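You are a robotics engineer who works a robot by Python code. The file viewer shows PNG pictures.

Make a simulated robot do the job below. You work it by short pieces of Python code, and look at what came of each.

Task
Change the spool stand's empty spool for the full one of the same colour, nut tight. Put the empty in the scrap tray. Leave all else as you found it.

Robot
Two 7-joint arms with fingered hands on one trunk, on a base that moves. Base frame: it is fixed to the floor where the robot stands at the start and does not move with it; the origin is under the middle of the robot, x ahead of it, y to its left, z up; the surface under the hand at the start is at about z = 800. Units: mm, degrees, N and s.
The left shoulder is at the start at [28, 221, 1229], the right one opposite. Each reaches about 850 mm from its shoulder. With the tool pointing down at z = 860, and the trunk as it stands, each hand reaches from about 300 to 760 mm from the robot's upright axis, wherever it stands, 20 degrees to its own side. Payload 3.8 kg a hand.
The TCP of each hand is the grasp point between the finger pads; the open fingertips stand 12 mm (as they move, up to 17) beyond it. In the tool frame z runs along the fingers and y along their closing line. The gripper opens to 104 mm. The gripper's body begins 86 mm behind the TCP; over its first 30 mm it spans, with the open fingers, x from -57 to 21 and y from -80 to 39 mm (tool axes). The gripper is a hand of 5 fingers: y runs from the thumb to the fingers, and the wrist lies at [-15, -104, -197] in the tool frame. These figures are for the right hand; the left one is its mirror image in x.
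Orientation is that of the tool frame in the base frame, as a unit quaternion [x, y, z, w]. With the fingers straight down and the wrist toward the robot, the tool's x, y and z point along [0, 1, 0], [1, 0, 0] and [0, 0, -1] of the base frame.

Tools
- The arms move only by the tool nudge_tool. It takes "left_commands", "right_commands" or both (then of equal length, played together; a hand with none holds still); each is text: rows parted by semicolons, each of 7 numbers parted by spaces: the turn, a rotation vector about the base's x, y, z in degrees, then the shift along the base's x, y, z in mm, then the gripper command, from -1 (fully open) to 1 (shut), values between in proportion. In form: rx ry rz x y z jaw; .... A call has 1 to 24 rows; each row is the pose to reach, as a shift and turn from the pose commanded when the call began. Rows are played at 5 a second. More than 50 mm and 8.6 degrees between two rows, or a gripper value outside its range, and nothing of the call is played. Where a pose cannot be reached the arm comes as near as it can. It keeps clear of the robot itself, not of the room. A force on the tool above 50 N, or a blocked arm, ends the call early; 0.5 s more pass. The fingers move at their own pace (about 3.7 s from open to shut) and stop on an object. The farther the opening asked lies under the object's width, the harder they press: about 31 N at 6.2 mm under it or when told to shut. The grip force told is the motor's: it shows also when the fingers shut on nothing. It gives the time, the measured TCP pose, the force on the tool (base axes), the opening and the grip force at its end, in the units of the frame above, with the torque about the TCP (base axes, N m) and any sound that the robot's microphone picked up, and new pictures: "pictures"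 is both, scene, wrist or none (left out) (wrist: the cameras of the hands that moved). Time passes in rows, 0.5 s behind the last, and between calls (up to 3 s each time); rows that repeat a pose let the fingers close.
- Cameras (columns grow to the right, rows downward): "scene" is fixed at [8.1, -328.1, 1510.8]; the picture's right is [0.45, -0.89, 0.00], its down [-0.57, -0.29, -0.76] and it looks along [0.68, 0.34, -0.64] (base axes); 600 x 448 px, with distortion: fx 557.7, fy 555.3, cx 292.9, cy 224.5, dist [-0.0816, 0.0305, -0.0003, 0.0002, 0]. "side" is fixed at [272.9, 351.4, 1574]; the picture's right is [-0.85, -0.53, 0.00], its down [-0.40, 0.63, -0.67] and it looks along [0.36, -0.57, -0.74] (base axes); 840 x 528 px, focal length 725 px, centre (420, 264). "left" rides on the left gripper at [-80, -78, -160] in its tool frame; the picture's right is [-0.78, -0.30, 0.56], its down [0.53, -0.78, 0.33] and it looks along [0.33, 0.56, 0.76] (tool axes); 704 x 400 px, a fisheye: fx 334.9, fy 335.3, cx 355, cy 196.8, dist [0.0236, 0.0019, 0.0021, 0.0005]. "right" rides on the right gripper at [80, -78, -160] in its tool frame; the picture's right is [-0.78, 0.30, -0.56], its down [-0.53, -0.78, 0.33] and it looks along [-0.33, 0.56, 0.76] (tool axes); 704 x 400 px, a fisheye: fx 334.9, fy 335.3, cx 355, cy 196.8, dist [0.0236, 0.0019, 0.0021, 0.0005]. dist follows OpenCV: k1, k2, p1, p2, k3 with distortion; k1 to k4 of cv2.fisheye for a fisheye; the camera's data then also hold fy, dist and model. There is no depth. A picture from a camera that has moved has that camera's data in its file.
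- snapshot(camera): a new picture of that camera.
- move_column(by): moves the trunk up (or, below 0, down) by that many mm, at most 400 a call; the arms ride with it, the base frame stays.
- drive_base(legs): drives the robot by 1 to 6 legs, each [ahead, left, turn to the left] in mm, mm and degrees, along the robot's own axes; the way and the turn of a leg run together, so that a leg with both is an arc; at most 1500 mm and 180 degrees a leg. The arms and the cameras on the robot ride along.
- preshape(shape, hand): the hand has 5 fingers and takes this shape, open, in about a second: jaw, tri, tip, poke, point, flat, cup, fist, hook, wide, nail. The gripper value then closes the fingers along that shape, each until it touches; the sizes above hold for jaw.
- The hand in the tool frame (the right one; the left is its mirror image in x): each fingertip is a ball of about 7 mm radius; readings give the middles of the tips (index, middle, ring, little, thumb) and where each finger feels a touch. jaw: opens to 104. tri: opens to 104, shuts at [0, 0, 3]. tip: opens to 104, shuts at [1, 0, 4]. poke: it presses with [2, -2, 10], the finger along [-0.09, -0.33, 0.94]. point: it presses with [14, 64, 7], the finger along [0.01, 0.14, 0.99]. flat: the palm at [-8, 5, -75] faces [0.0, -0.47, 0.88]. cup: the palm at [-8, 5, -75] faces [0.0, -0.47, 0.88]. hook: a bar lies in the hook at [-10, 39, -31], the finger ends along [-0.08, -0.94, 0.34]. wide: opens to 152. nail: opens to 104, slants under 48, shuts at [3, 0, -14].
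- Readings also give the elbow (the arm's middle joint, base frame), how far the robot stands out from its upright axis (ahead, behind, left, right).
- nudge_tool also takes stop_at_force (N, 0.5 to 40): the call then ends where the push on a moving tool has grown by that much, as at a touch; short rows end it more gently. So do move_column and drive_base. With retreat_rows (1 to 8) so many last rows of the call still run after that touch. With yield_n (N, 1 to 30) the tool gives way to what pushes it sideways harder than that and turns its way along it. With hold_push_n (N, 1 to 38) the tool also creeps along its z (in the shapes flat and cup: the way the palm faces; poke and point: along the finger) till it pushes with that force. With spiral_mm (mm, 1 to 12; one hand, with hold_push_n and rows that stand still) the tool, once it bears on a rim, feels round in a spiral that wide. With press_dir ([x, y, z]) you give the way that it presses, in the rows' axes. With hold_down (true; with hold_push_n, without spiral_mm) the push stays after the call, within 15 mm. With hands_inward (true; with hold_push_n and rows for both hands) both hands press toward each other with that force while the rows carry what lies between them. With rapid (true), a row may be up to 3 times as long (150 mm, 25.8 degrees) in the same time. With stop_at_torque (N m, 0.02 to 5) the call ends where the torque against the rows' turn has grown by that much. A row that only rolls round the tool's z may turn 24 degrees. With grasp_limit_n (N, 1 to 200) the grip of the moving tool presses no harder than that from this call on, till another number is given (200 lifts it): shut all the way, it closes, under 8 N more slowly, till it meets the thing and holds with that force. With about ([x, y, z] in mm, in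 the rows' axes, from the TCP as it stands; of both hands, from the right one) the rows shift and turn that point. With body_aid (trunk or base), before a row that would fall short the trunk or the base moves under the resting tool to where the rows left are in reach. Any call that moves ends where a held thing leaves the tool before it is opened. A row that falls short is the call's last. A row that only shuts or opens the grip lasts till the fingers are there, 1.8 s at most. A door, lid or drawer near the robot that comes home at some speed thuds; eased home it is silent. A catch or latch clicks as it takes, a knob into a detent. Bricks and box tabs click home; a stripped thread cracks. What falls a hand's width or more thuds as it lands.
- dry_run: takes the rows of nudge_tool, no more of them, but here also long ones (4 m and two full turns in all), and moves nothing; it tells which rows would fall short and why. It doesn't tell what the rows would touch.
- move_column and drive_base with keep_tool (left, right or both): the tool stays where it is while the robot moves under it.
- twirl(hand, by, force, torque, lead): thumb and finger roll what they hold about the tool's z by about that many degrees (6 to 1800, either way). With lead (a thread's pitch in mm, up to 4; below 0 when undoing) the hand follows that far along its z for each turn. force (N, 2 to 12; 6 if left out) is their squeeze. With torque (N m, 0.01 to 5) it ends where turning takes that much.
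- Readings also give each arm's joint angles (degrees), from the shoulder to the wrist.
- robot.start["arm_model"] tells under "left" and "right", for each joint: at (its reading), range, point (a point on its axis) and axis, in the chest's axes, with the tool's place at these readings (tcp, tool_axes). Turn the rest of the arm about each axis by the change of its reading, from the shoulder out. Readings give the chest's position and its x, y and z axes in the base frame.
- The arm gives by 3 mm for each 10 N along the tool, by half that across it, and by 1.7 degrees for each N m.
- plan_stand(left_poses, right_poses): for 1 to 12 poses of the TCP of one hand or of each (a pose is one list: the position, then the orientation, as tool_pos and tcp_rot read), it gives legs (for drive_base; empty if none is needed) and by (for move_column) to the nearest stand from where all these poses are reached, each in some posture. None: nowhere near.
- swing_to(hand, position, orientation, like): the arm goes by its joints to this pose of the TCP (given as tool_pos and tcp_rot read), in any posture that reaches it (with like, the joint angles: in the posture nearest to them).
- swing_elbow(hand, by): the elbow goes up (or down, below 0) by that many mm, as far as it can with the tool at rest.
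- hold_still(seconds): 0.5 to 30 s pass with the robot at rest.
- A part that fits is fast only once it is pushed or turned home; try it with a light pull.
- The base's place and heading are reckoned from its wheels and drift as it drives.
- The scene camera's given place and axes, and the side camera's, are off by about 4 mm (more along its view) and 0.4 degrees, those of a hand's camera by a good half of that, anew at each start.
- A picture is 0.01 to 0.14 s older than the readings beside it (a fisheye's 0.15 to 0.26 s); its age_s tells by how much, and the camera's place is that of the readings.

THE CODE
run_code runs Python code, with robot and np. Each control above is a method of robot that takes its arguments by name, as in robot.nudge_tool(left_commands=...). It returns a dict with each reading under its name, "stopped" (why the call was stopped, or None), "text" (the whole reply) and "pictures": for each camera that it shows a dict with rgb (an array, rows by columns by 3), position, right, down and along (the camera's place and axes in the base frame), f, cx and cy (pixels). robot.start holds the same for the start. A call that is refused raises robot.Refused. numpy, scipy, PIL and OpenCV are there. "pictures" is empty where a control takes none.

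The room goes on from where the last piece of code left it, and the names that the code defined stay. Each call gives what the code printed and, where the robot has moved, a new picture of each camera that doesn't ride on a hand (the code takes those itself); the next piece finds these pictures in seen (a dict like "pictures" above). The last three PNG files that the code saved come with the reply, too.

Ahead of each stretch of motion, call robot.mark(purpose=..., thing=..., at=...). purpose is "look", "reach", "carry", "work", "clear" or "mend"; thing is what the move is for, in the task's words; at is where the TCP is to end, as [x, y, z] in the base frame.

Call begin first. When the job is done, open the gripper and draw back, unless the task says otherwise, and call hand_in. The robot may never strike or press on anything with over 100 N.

Request:
begin()

```text
The code runs in /workdir/runs/start0.
clock: 0.0
left_tool_pos: [553.5, 172.6, 1034.1]
left_tcp_rot: [0.707, 0.707, -0.001, 0.0]
left_contact_force: [-1.2, 0.5, -0.4]
left_wrist_torque: [0.01, -0.01, 0.02]
left_gripper_width: 103.7
left_gripper_force: 0.0
left_shape: jaw
left_fingertips: [[-5.6, 58.1, 3.3], [10.5, 58.9, 4.2], [28.0, 59.5, 0.2], [42.7, 57.0, -19.4], [0.2, -59.4, 2.0]]
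left_joint angles: [39.1, 11.8, -13.4, 106.0, 11.3, -101.4, 16.3]
left_elbow: [221.3, 276.6, 1013.1]
right_tool_pos: [366.8, -301.4, 1009.6]
right_tcp_rot: [0.708, 0.707, 0.0, 0.0]
right_contact_force: [0.4, -0.2, -0.1]
right_wrist_torque: [0.01, 0.01, -0.02]
right_gripper_width: 103.6
right_gripper_force: 0.0
right_shape: jaw
right_fingertips: [[5.3, 57.8, 2.8], [-11.0, 59.2, 4.1], [-27.8, 58.4, 0.1], [-43.4, 57.1, -18.9], [0.0, -59.1, 2.0]]
right_joint angles: [26.8, 112.2, -34.2, 143.5, 60.3, -44.5, 61.9]
right_elbow: [12.4, -497.3, 1328.2]
trunk travel left (down, up): [-303.0, 154.0]
robot x, y, heading: [0.3, 2.9, 0.0]
stands out: [629.0, 316.0, 336.0, 575.0]
chest position: [-11.7, -0.8, 1232.4]
chest axes: [[0.998, 0.0, -0.0638], [0.0, 1.0, 0.0001], [0.0638, -0.0001, 0.998]]
at 0 s; pictures: scene, side
```

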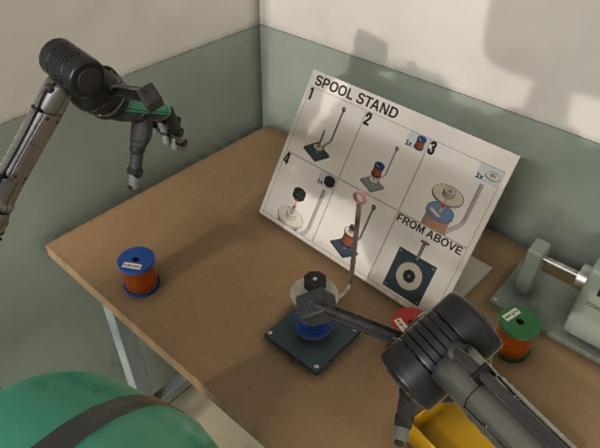

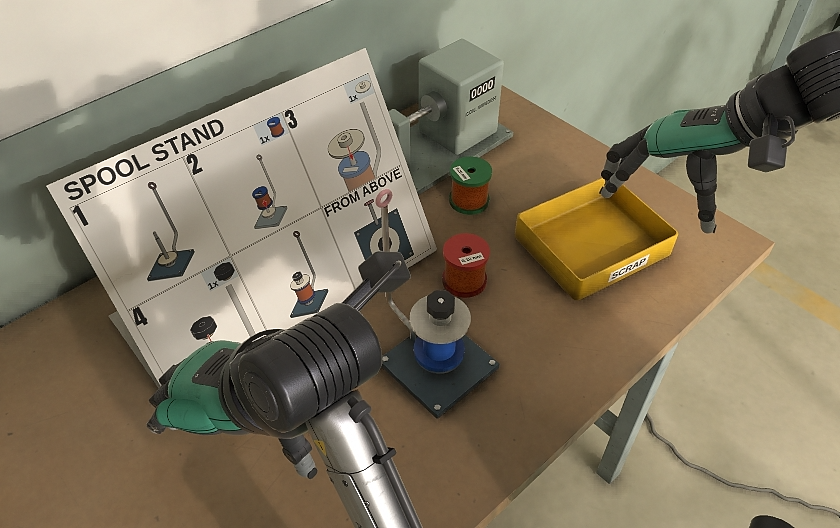

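```python
from PIL import Image
import cv2
print(robot.start.keys())
P={}
for c in ['scene','side','left','right']:
    r=robot.snapshot(camera=c)
    P[c]=r['pictures'][c]
    print(c,{k:v for k,v in P[c].items() if k!='rgb'})
def save(im,name,s=1,box=None):
    im=Image.fromarray(np.asarray(im).astype(np.uint8))
    if box: im=im.crop(box)
    im=im.resize((int(im.width*s),int(im.height*s)),Image.LANCZOS)
    im.save(name)
save(P['left']['rgb'],'l.png',2)
save(P['right']['rgb'],'r.png',2)
save(P['side']['rgb'],'s.png',2)
print(robot.start['arm_model'])
```

```text
dict_keys(['stopped', 'text', 'clock', 'left_tool_pos', 'left_tcp_rot', 'left_contact_force', 'left_wrist_torque', 'left_gripper_width', 'left_gripper_force', 'left_shape', 'left_fingertips', 'left_joint angles', 'left_elbow', 'right_tool_pos', 'right_tcp_rot', 'right_contact_force', 'right_wrist_torque', 'right_gripper_width', 'right_gripper_force', 'right_shape', 'right_fingertips', 'right_joint angles', 'right_elbow', 'trunk travel left (down, up)', 'robot x, y, heading', 'stands out', 'chest position', 'chest axes', 'pictures', 'arm_model'])
scene {'position': array([   8.1, -328.1, 1510.8]), 'right': array([ 0.451 , -0.8925,  0.    ]), 'down': array([-0.5749, -0.2905, -0.7649]), 'along': array([ 0.6827,  0.345 , -0.6442]), 'f': 557.7, 'cx': 292.9, 'cy': 224.5, 'fy': 555.3, 'dist': array([-0.0816,  0.0305, -0.0003,  0.0002,  0.    ]), 'model': 'radial', 'age_s': 0.099}
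side {'position': array([ 272.9,  351.4, 1574. ]), 'right': array([-0.8456, -0.5338,  0.    ]), 'down': array([-0.3952,  0.6261, -0.6722]), 'along': array([ 0.3588, -0.5684, -0.7404]), 'f': 725.3, 'cx': 420.0, 'cy': 264.0, 'age_s': 0.097}
left {'position': array([ 476.3,   91.5, 1193.5]), 'right': array([-0.2964, -0.7763, -0.5563]), 'down': array([-0.7777,  0.5344, -0.3313]), 'along': array([ 0.5544,  0.3344, -0.7621]), 'f': 334.9, 'cx': 355.0, 'cy': 196.8, 'fy': 335.3, 'dist': array([0.0236, 0.0019, 0.0021, 0.0005]), 'model': 'fisheye', 'age_s': 0.218}
right {'position': array([ 287.2, -222.2, 1169.4]), 'right': array([ 0.2965, -0.7757,  0.5571]), 'down': array([-0.7767, -0.5353, -0.3319]), 'along': array([ 0.5557, -0.3343, -0.7612]), 'f': 334.9, 'cx': 355.0, 'cy': 196.8, 'fy': 335.3, 'dist': array([0.0236, 0.0019, 0.0021, 0.0005]), 'model': 'fisheye', 'age_s': 0.196}
{'left': {'at': [39.12, 11.8, -13.44, 105.96, 11.34, -101.45, 16.29], 'range': [[-66.0, 170.0], [-23.0, 147.0], [-147.0, 147.0], [2.0, 144.0], [-164.0, 164.0], [-115.0, 115.0], [-172.0, 172.0]], 'point': [[39.8, 152.2, 0.2], [39.8, 221.2, 0.2], [93.9, 239.1, -66.3], [243.4, 274.2, -204.4], [328.7, 249.3, -141.2], [459.0, 188.0, 29.1], [494.8, 188.0, -12.6]], 'axis': [[0.0, -1.0, 0.0001], [0.7757, 0.0, 0.6311], [-0.6178, -0.2045, 0.7593], [-0.0547, -0.9521, -0.3009], [-0.5843, 0.2749, -0.7635], [-0.2128, -0.9599, -0.1827], [-0.6515, 0.0001, 0.7586]], 'slides': [False, False, False, False, False, False, False], 'tcp': [575.8, 173.0, -161.1], 'tool_axes': [[0.0, 1.0, -0.0001], [0.998, 0.0, 0.0638], [0.0638, -0.0001, -0.998]]}, 'right': {'at': [26.76, 112.17, -34.21, 143.48, 60.27, -44.5, 61.85], 'range': [[-66.0, 170.0], [-23.0, 147.0], [-147.0, 147.0], [2.0, 144.0], [-164.0, 164.0], [-115.0, 115.0], [-172.0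, 172.0]], 'point': [[39.8, -152.0, 0.3], [39.8, -221.0, 0.3], [24.9, -302.2, 29.8], [18.9, -497.7, 95.9], [114.2, -454.2, 65.5], [273.7, -316.4, -7.2], [309.6, -316.4, -48.9]], 'axis': [[0.0, -1.0, 0.0001], [-0.8928, 0.0, -0.4504], [-0.17, -0.9261, 0.337], [0.157, 0.3121, 0.937], [0.7155, 0.618, -0.3257], [0.669, -0.4718, 0.5744], [0.6514, 0.0, -0.7587]], 'slides': [False, False, False, False, False, False, False], 'tcp': [390.5, -301.4, -197.4], 'tool_axes': [[0.0001, 1.0, 0.0001], [0.998, -0.0001, 0.0637], [0.0637, 0.0001, -0.998]]}}
at 0 s; pictures: l.png, r.png, s.png
```

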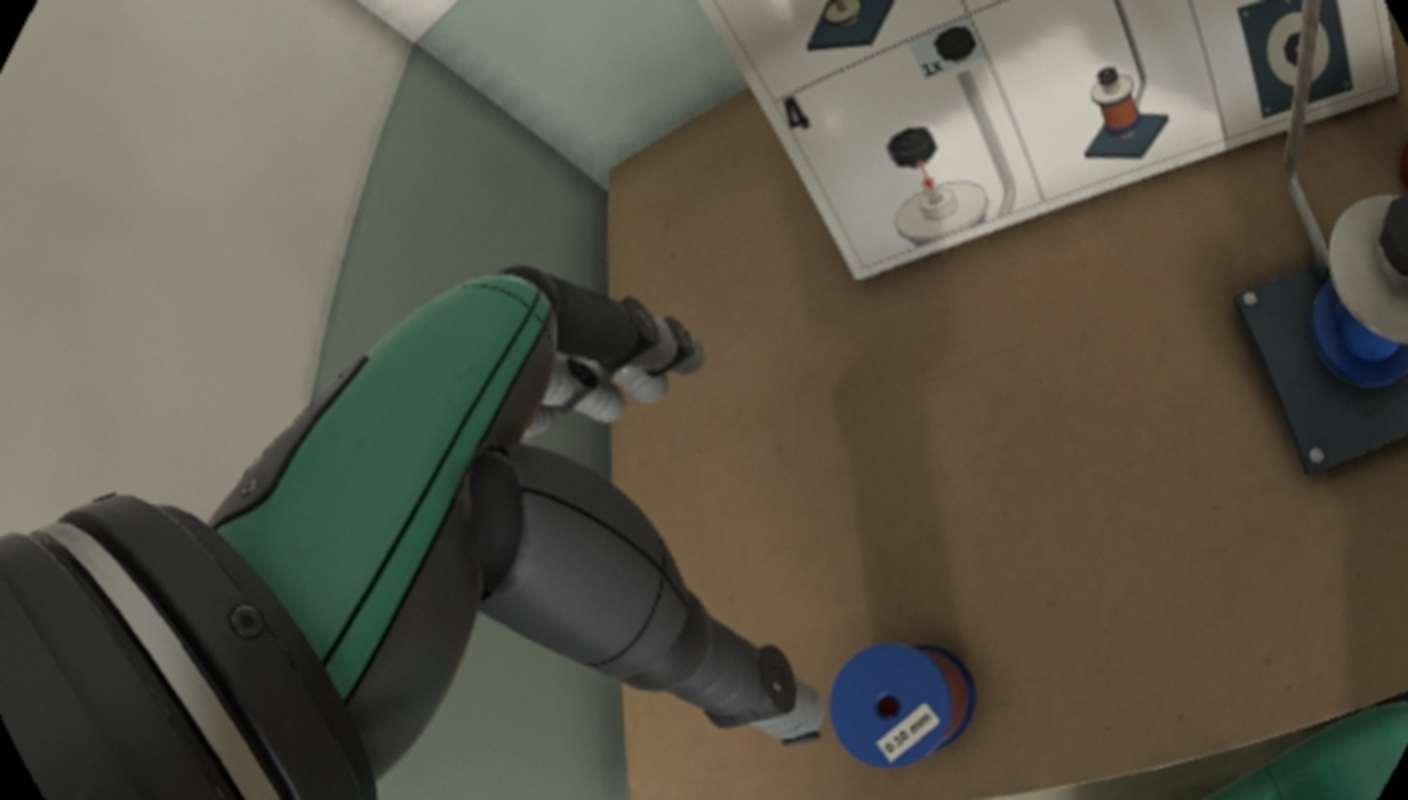

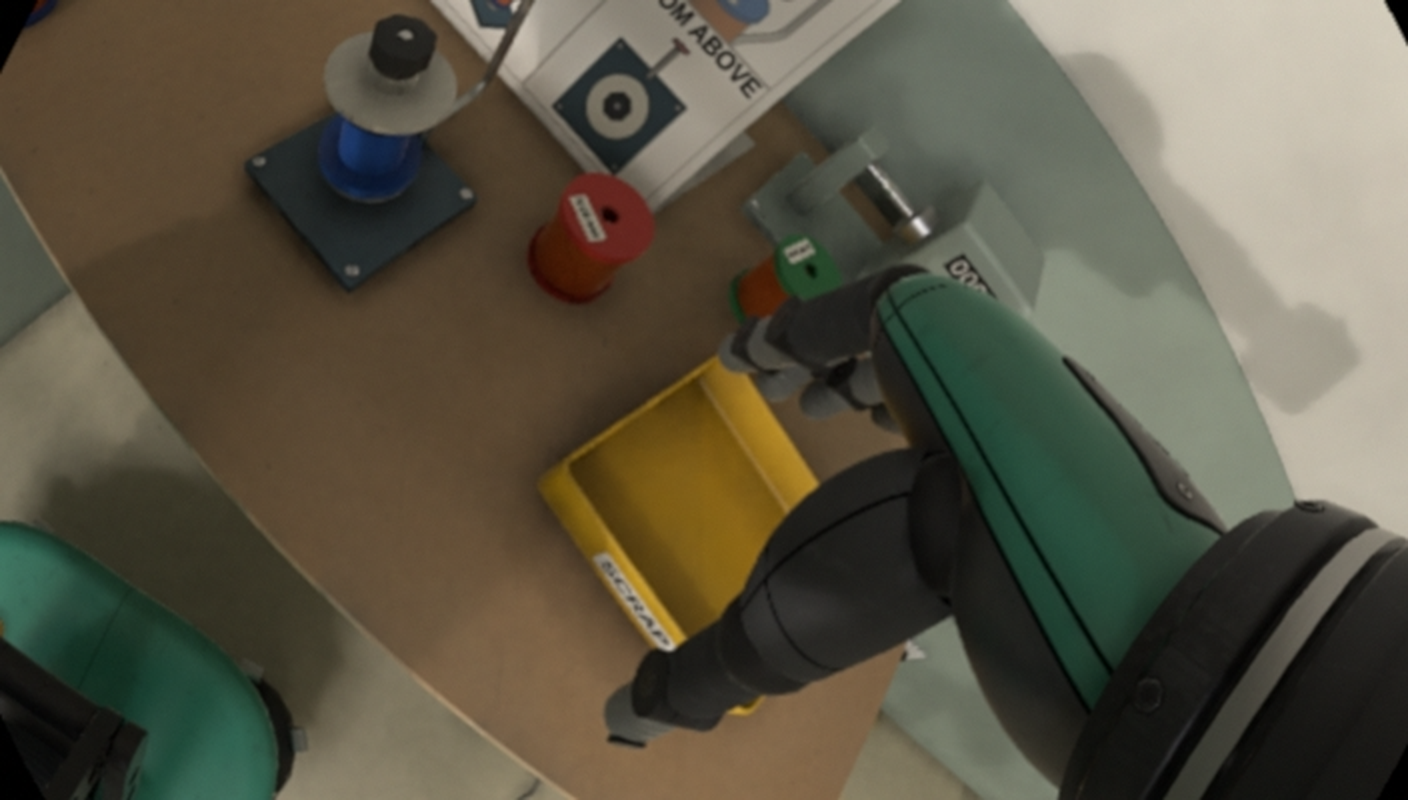

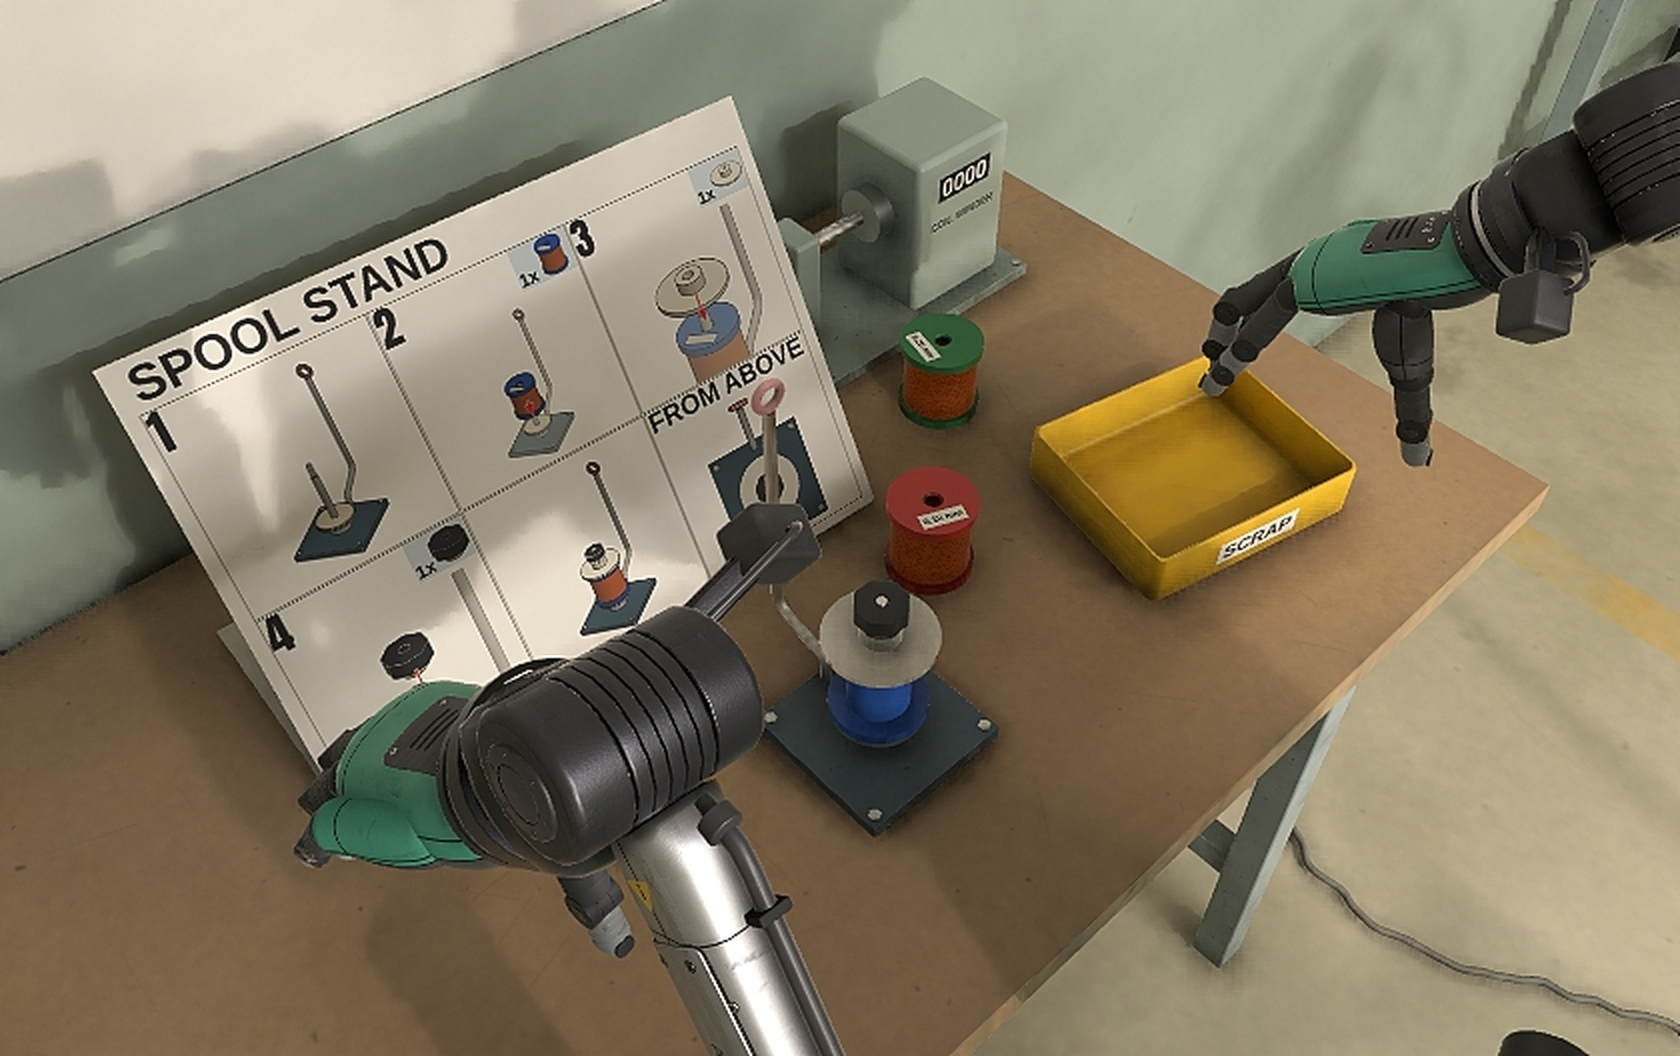

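```python
def avg(c,n=6):
    ims=[]
    for i in range(n):
        p=robot.snapshot(camera=c)['pictures'][c]; ims.append(p['rgb'].astype(float))
    p=dict(p); p['rgb']=np.mean(ims,0).round().astype(np.uint8); return p
for c in P: P[c]=avg(c)
P0=dict(P)
save(P['side']['rgb'],'a.png',7,(360,260,520,430))
save(P['scene']['rgb'],'b.png',4,(240,50,540,390))
save(P['right']['rgb'],'c.png',7,(110,0,290,160))
```

```text
at 0 s; pictures: a.png, b.png, c.png
```

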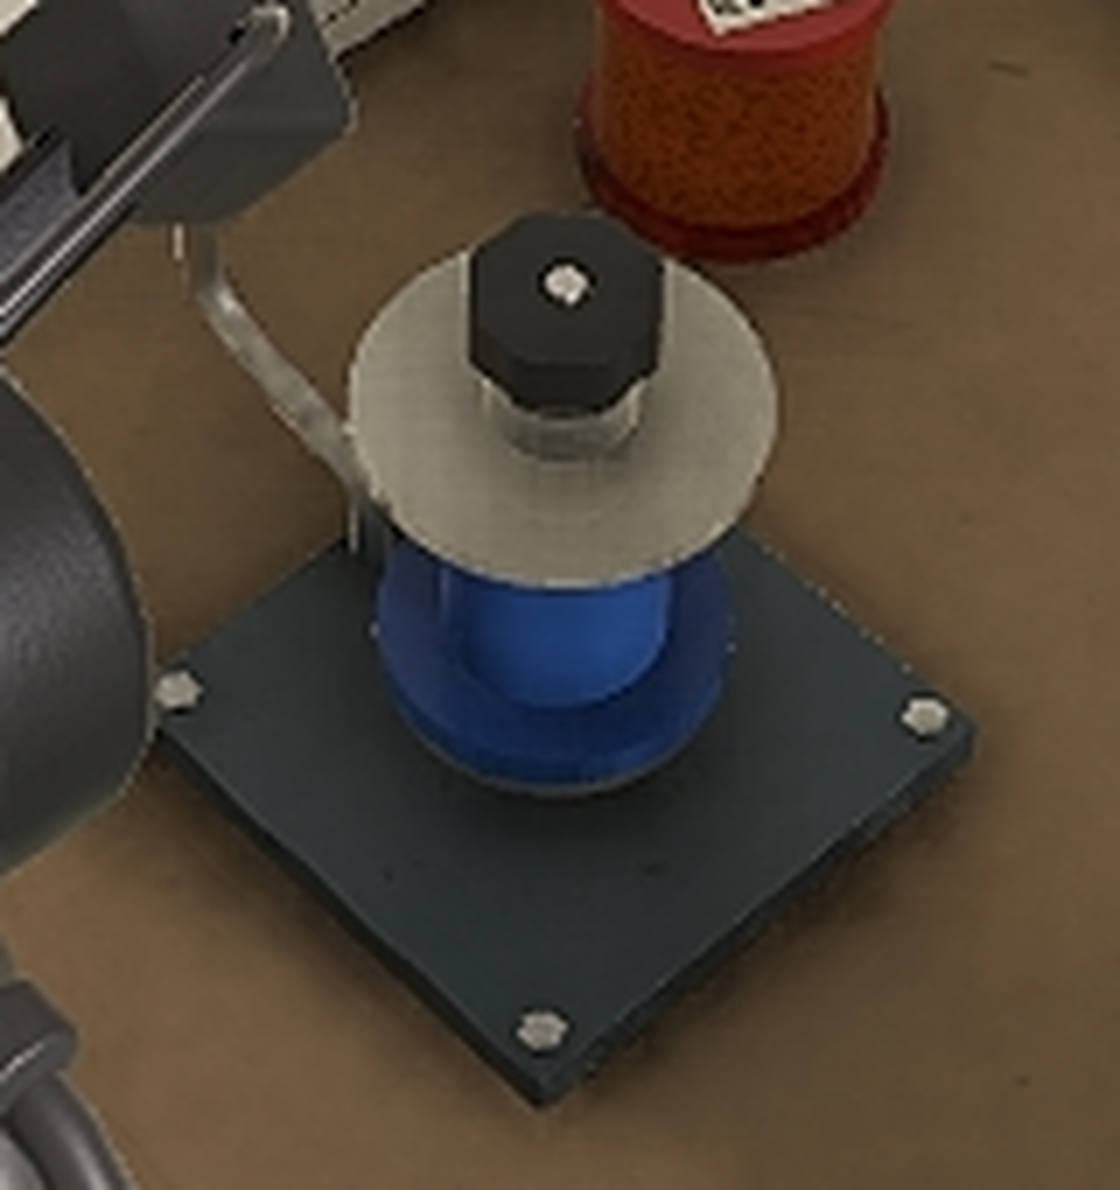

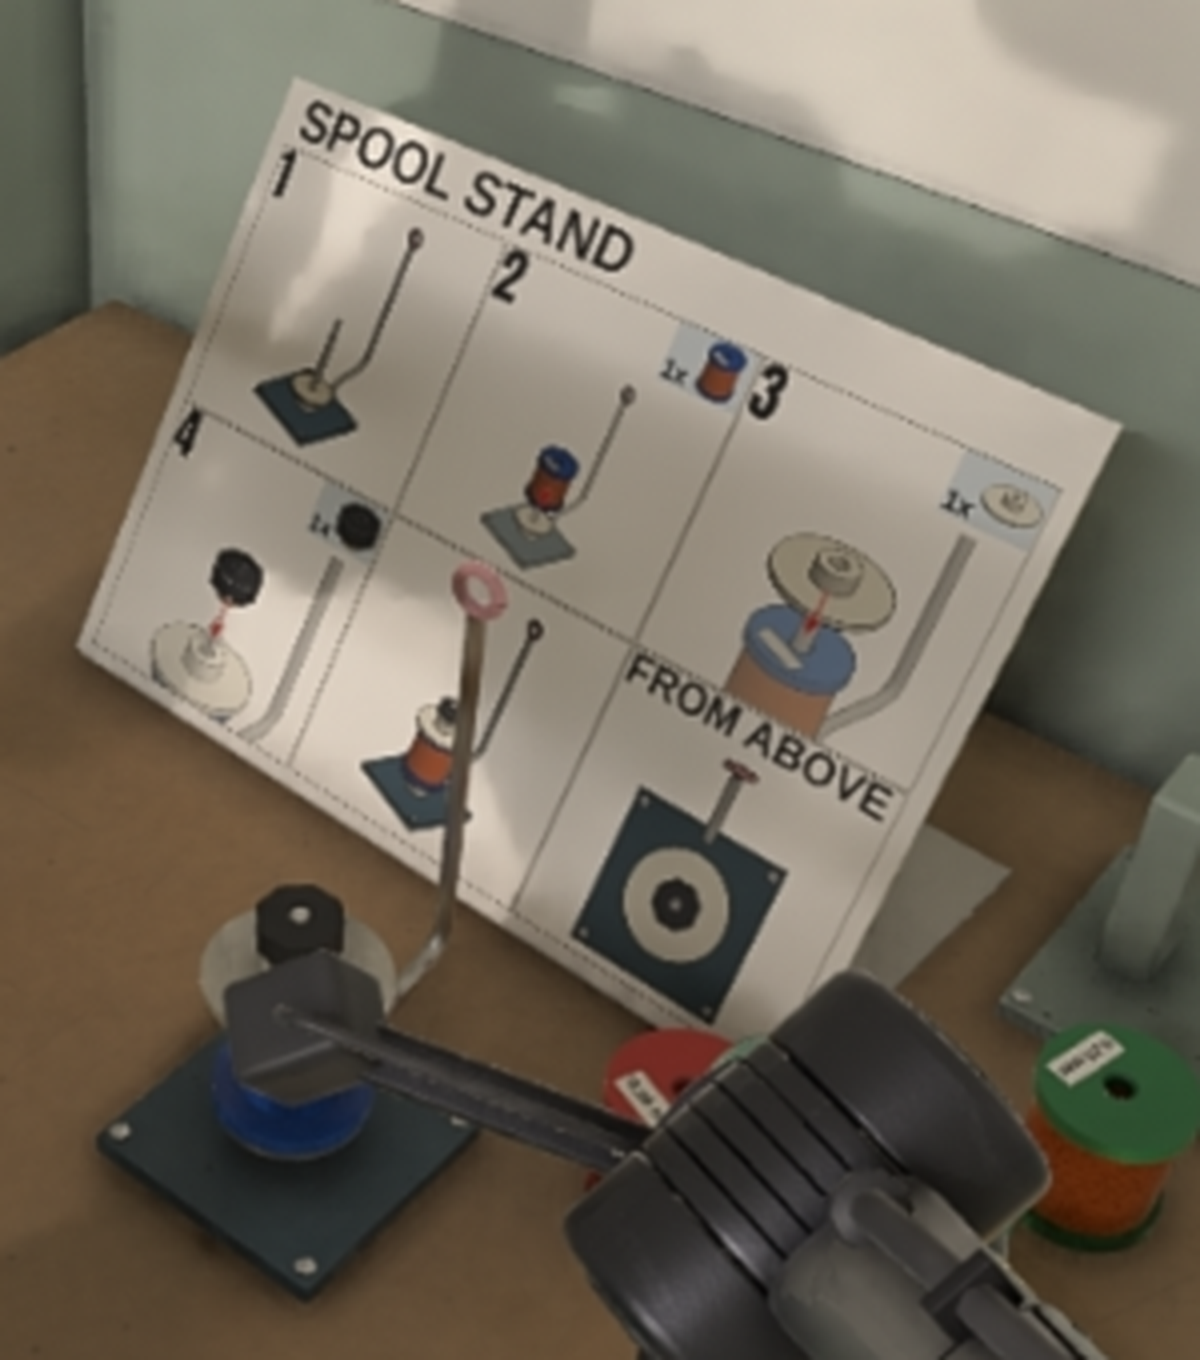

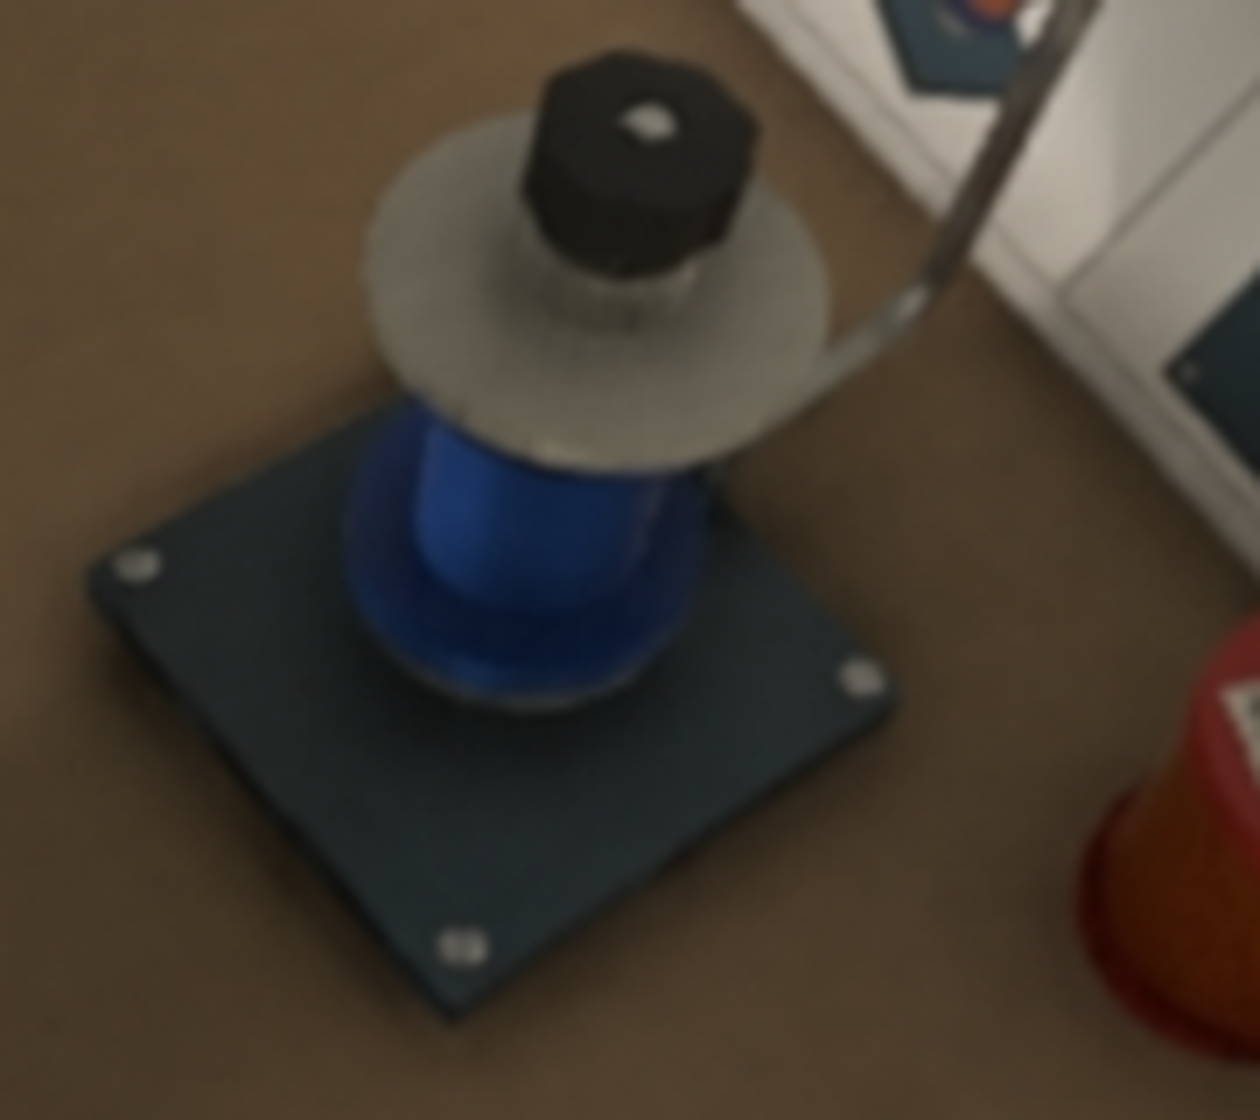

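```python
from scipy.optimize import least_squares
from scipy.spatial.transform import Rotation as Rot
def proj(p,X):
    X=np.atleast_2d(np.array(X,float))-p['position']
    x=X@p['right'];y=X@p['down'];z=X@p['along']
    f=p['f'];fy=p.get('fy',f)
    m=p.get('model')
    if m=='fisheye':
        r=np.hypot(x,y);th=np.arctan2(r,z);k=p['dist']
        td=th*(1+k[0]*th**2+k[1]*th**4+k[2]*th**6+k[3]*th**8)
        a=x/np.maximum(r,1e-9)*td;b=y/np.maximum(r,1e-9)*td
    else:
        a=x/z;b=y/z
        if m=='radial':
            k1,k2,p1,p2,k3=p['dist'];r2=a*a+b*b;s=1+k1*r2+k2*r2**2+k3*r2**3
            a,b=a*s+2*p1*a*b+p2*(r2+2*a*a),b*s+p1*(r2+2*b*b)+2*p2*a*b
    return np.stack([a*f+p['cx'],b*fy+p['cy']],1)
def ray(p,uv):
    f=p['f'];fy=p.get('fy',f)
    K=np.array([[f,0,p['cx']],[0,fy,p['cy']],[0,0,1]])
    u=np.array(uv,float).reshape(1,1,2)
    m=p.get('model')
    if m=='fisheye': a,b=cv2.fisheye.undistortPoints(u,K,np.array(p['dist'],float)).ravel()
    elif m=='radial': a,b=cv2.undistortPoints(u,K,np.array(p['dist'],float)).ravel()
    else: a=(uv[0]-p['cx'])/f;b=(uv[1]-p['cy'])/fy
    d=a*p['right']+b*p['down']+p['along'];return d/np.linalg.norm(d)
def onz(p,uv,z):
    d=ray(p,uv);return p['position']+d*(z-p['position'][2])/d[2]
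def tri(obs,pr=True):
    A=np.zeros((3,3));b=np.zeros(3)
    for p,uv in obs:
        d=ray(p,uv);M=np.eye(3)-np.outer(d,d);A+=M;b+=M@p['position']
    X=np.linalg.solve(A,b)
    e=[np.round(np.linalg.norm(np.cross(X-p['position'],ray(p,uv))),1) for p,uv in obs]
    if pr: print(X.round(1),e)
    return X
sd=lambda x,y:(P0['side'],(360+x/7,260+y/7))
sc=lambda x,y:(P0['scene'],(240+x/4,50+y/4))
rt=lambda x,y:(P0['right'],(110+x/7,y/7))
lf=lambda x,y:(P0['left'],(x/2,y/2))
tri([sd(566,284),sc(300,914),rt(650,121)])
tri([sd(541,1029),sc(120,1131),rt(137,565),lf(1316,455)])
tri([sd(925,715),sc(305,1266),rt(462,946)])
tri([sd(178,690),lf(1249,298)])
tri([sc(459,1121),rt(861,678)])
print('ring');tri([sc(480,590),(P0['side'],(384,198.5))])
print('bend');tri([sc(440,945),sd(205,280),rt(930,290),lf(1291,172)])
save(P['left']['rgb'],'a.png',8,(400,300,510,400))
save(P['scene']['rgb'],'b.png',10,(100,230,180,310))
save(P['side']['rgb'],'c.png',5,(120,60,430,330))
```

```text
[ 530.9 -103.8  933.7] [np.float64(2.1), np.float64(4.6), np.float64(2.6)]
[497.7 -46.4 814.3] [np.float64(2.0), np.float64(6.3), np.float64(1.3), np.float64(3.8)]
[ 472.7 -137.9  813.1] [np.float64(2.9), np.float64(5.5), np.float64(2.8)]
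[599.  -81.8 796.8] [np.float64(0.2), np.float64(0.2)]
[ 508.7 -176.3  882. ] [np.float64(4.0), np.float64(4.0)]
ring
[ 621.3 -127.7 1027.3] [np.float64(2.5), np.float64(2.5)]
bend
[ 621.  -129.4  851.1] [np.float64(9.0), np.float64(2.1), np.float64(2.8), np.float64(4.5)]
at 0 s; pictures: a.png, b.png, c.png
```

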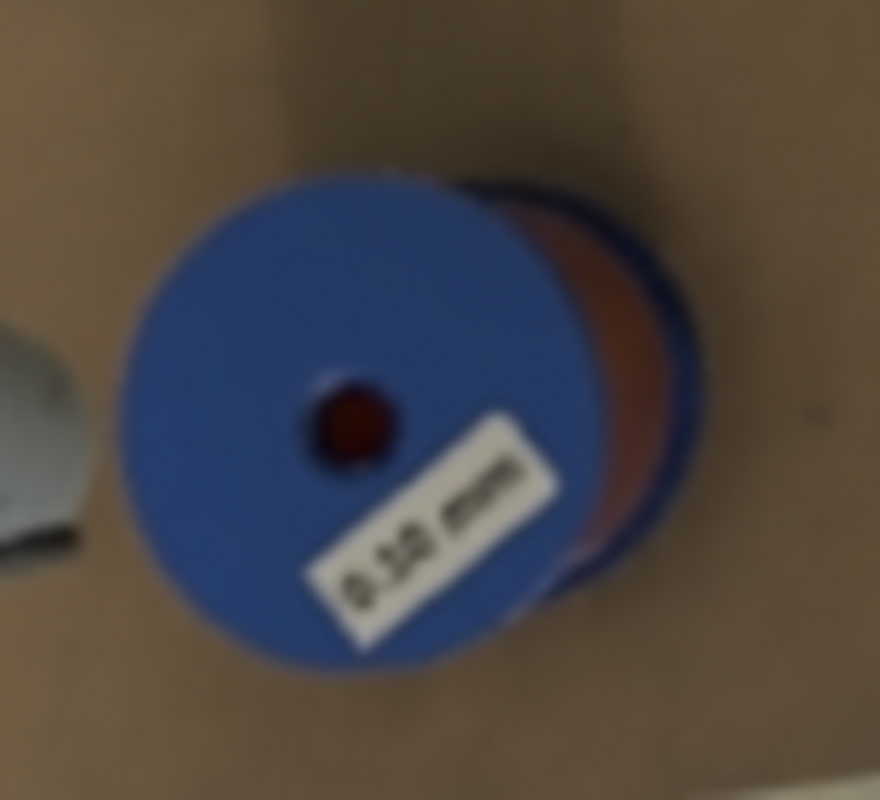

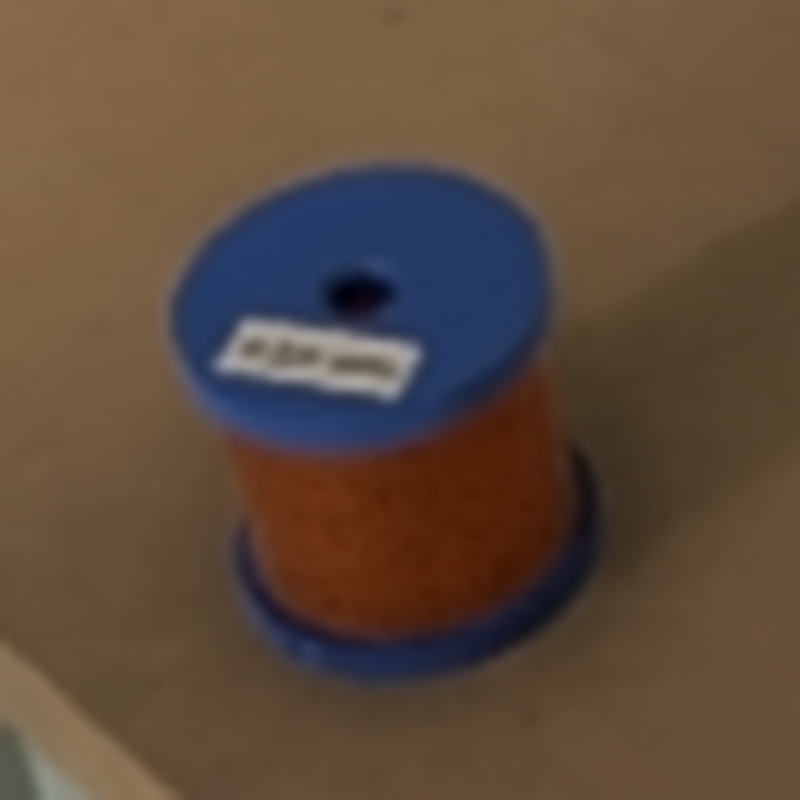

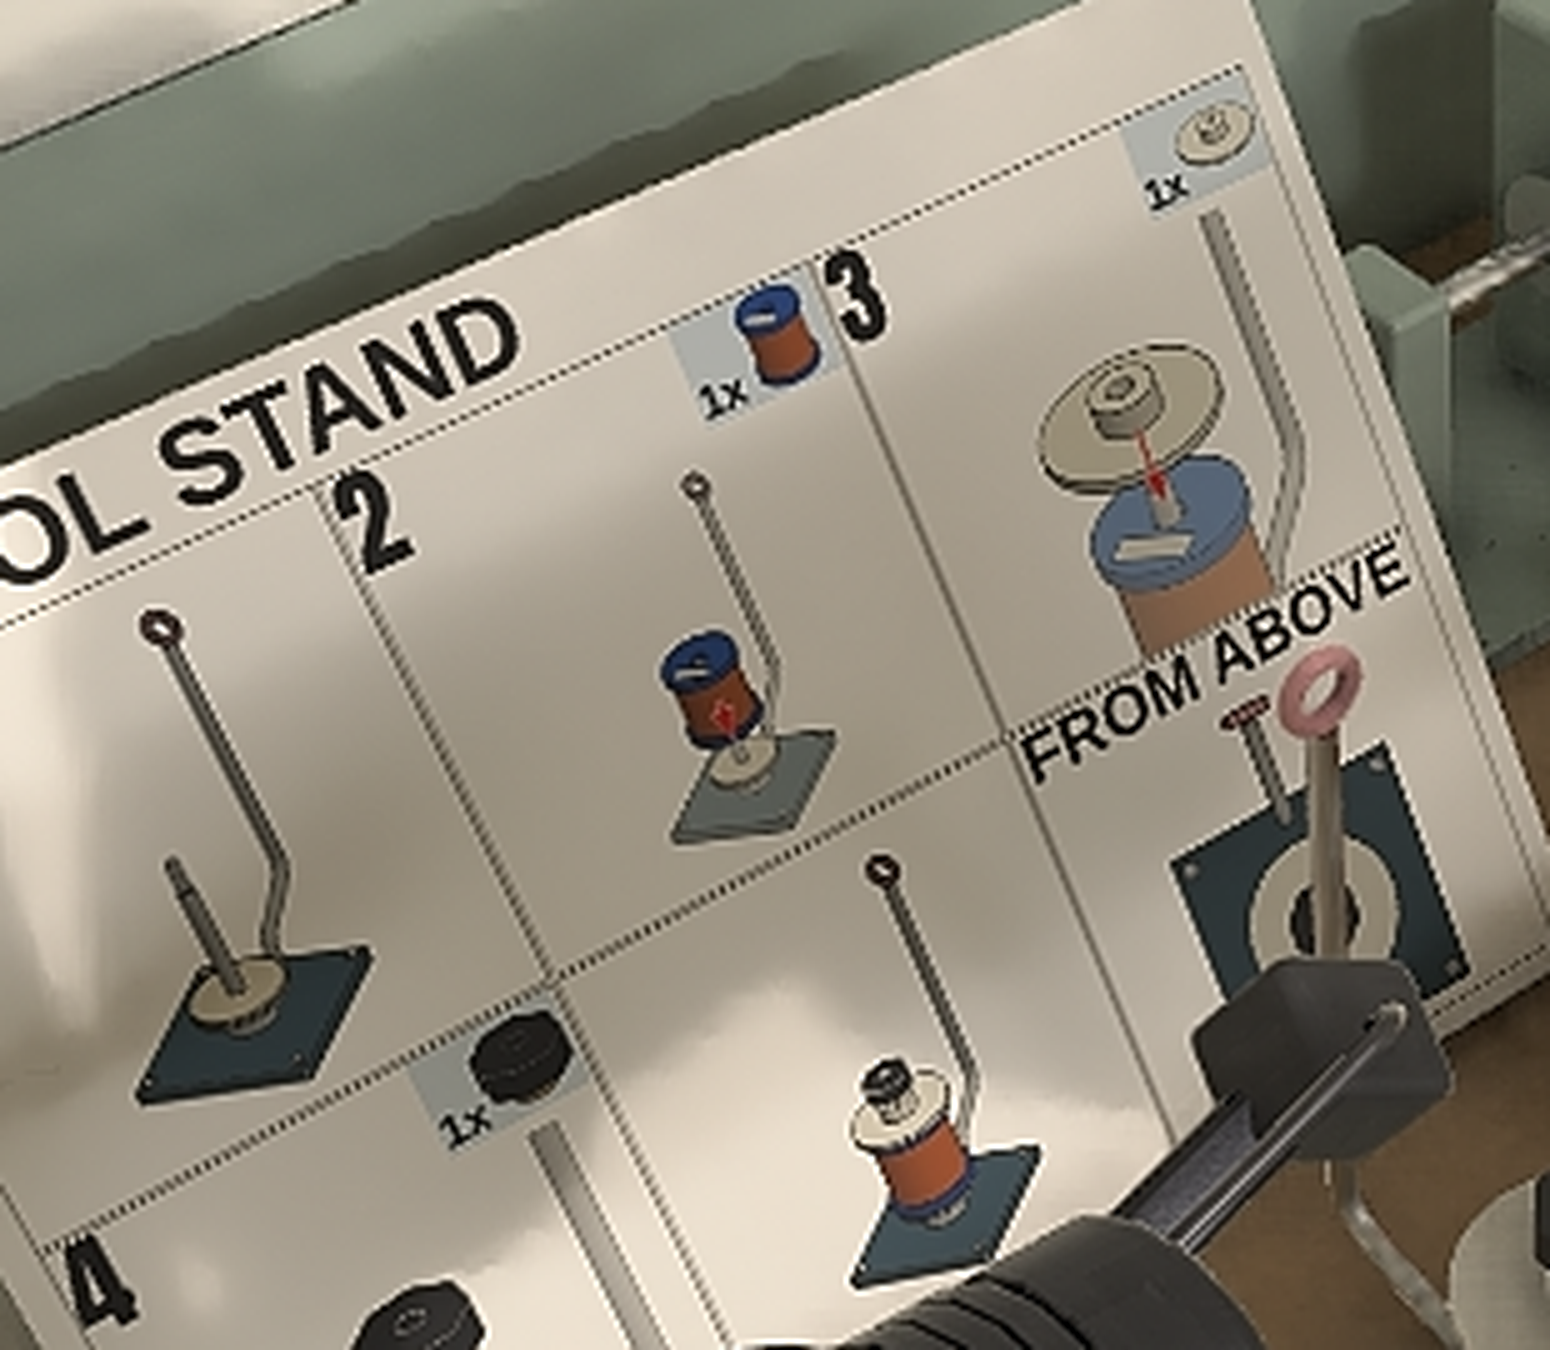

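```python
save(P['side']['rgb'],'a.png',5,(410,130,690,320))
save(P['right']['rgb'],'b.png',5,(250,70,450,370))
save(P['left']['rgb'],'c.png',5,(400,0,704,250))
```

```text
at 0 s; pictures: a.png, b.png, c.png
```

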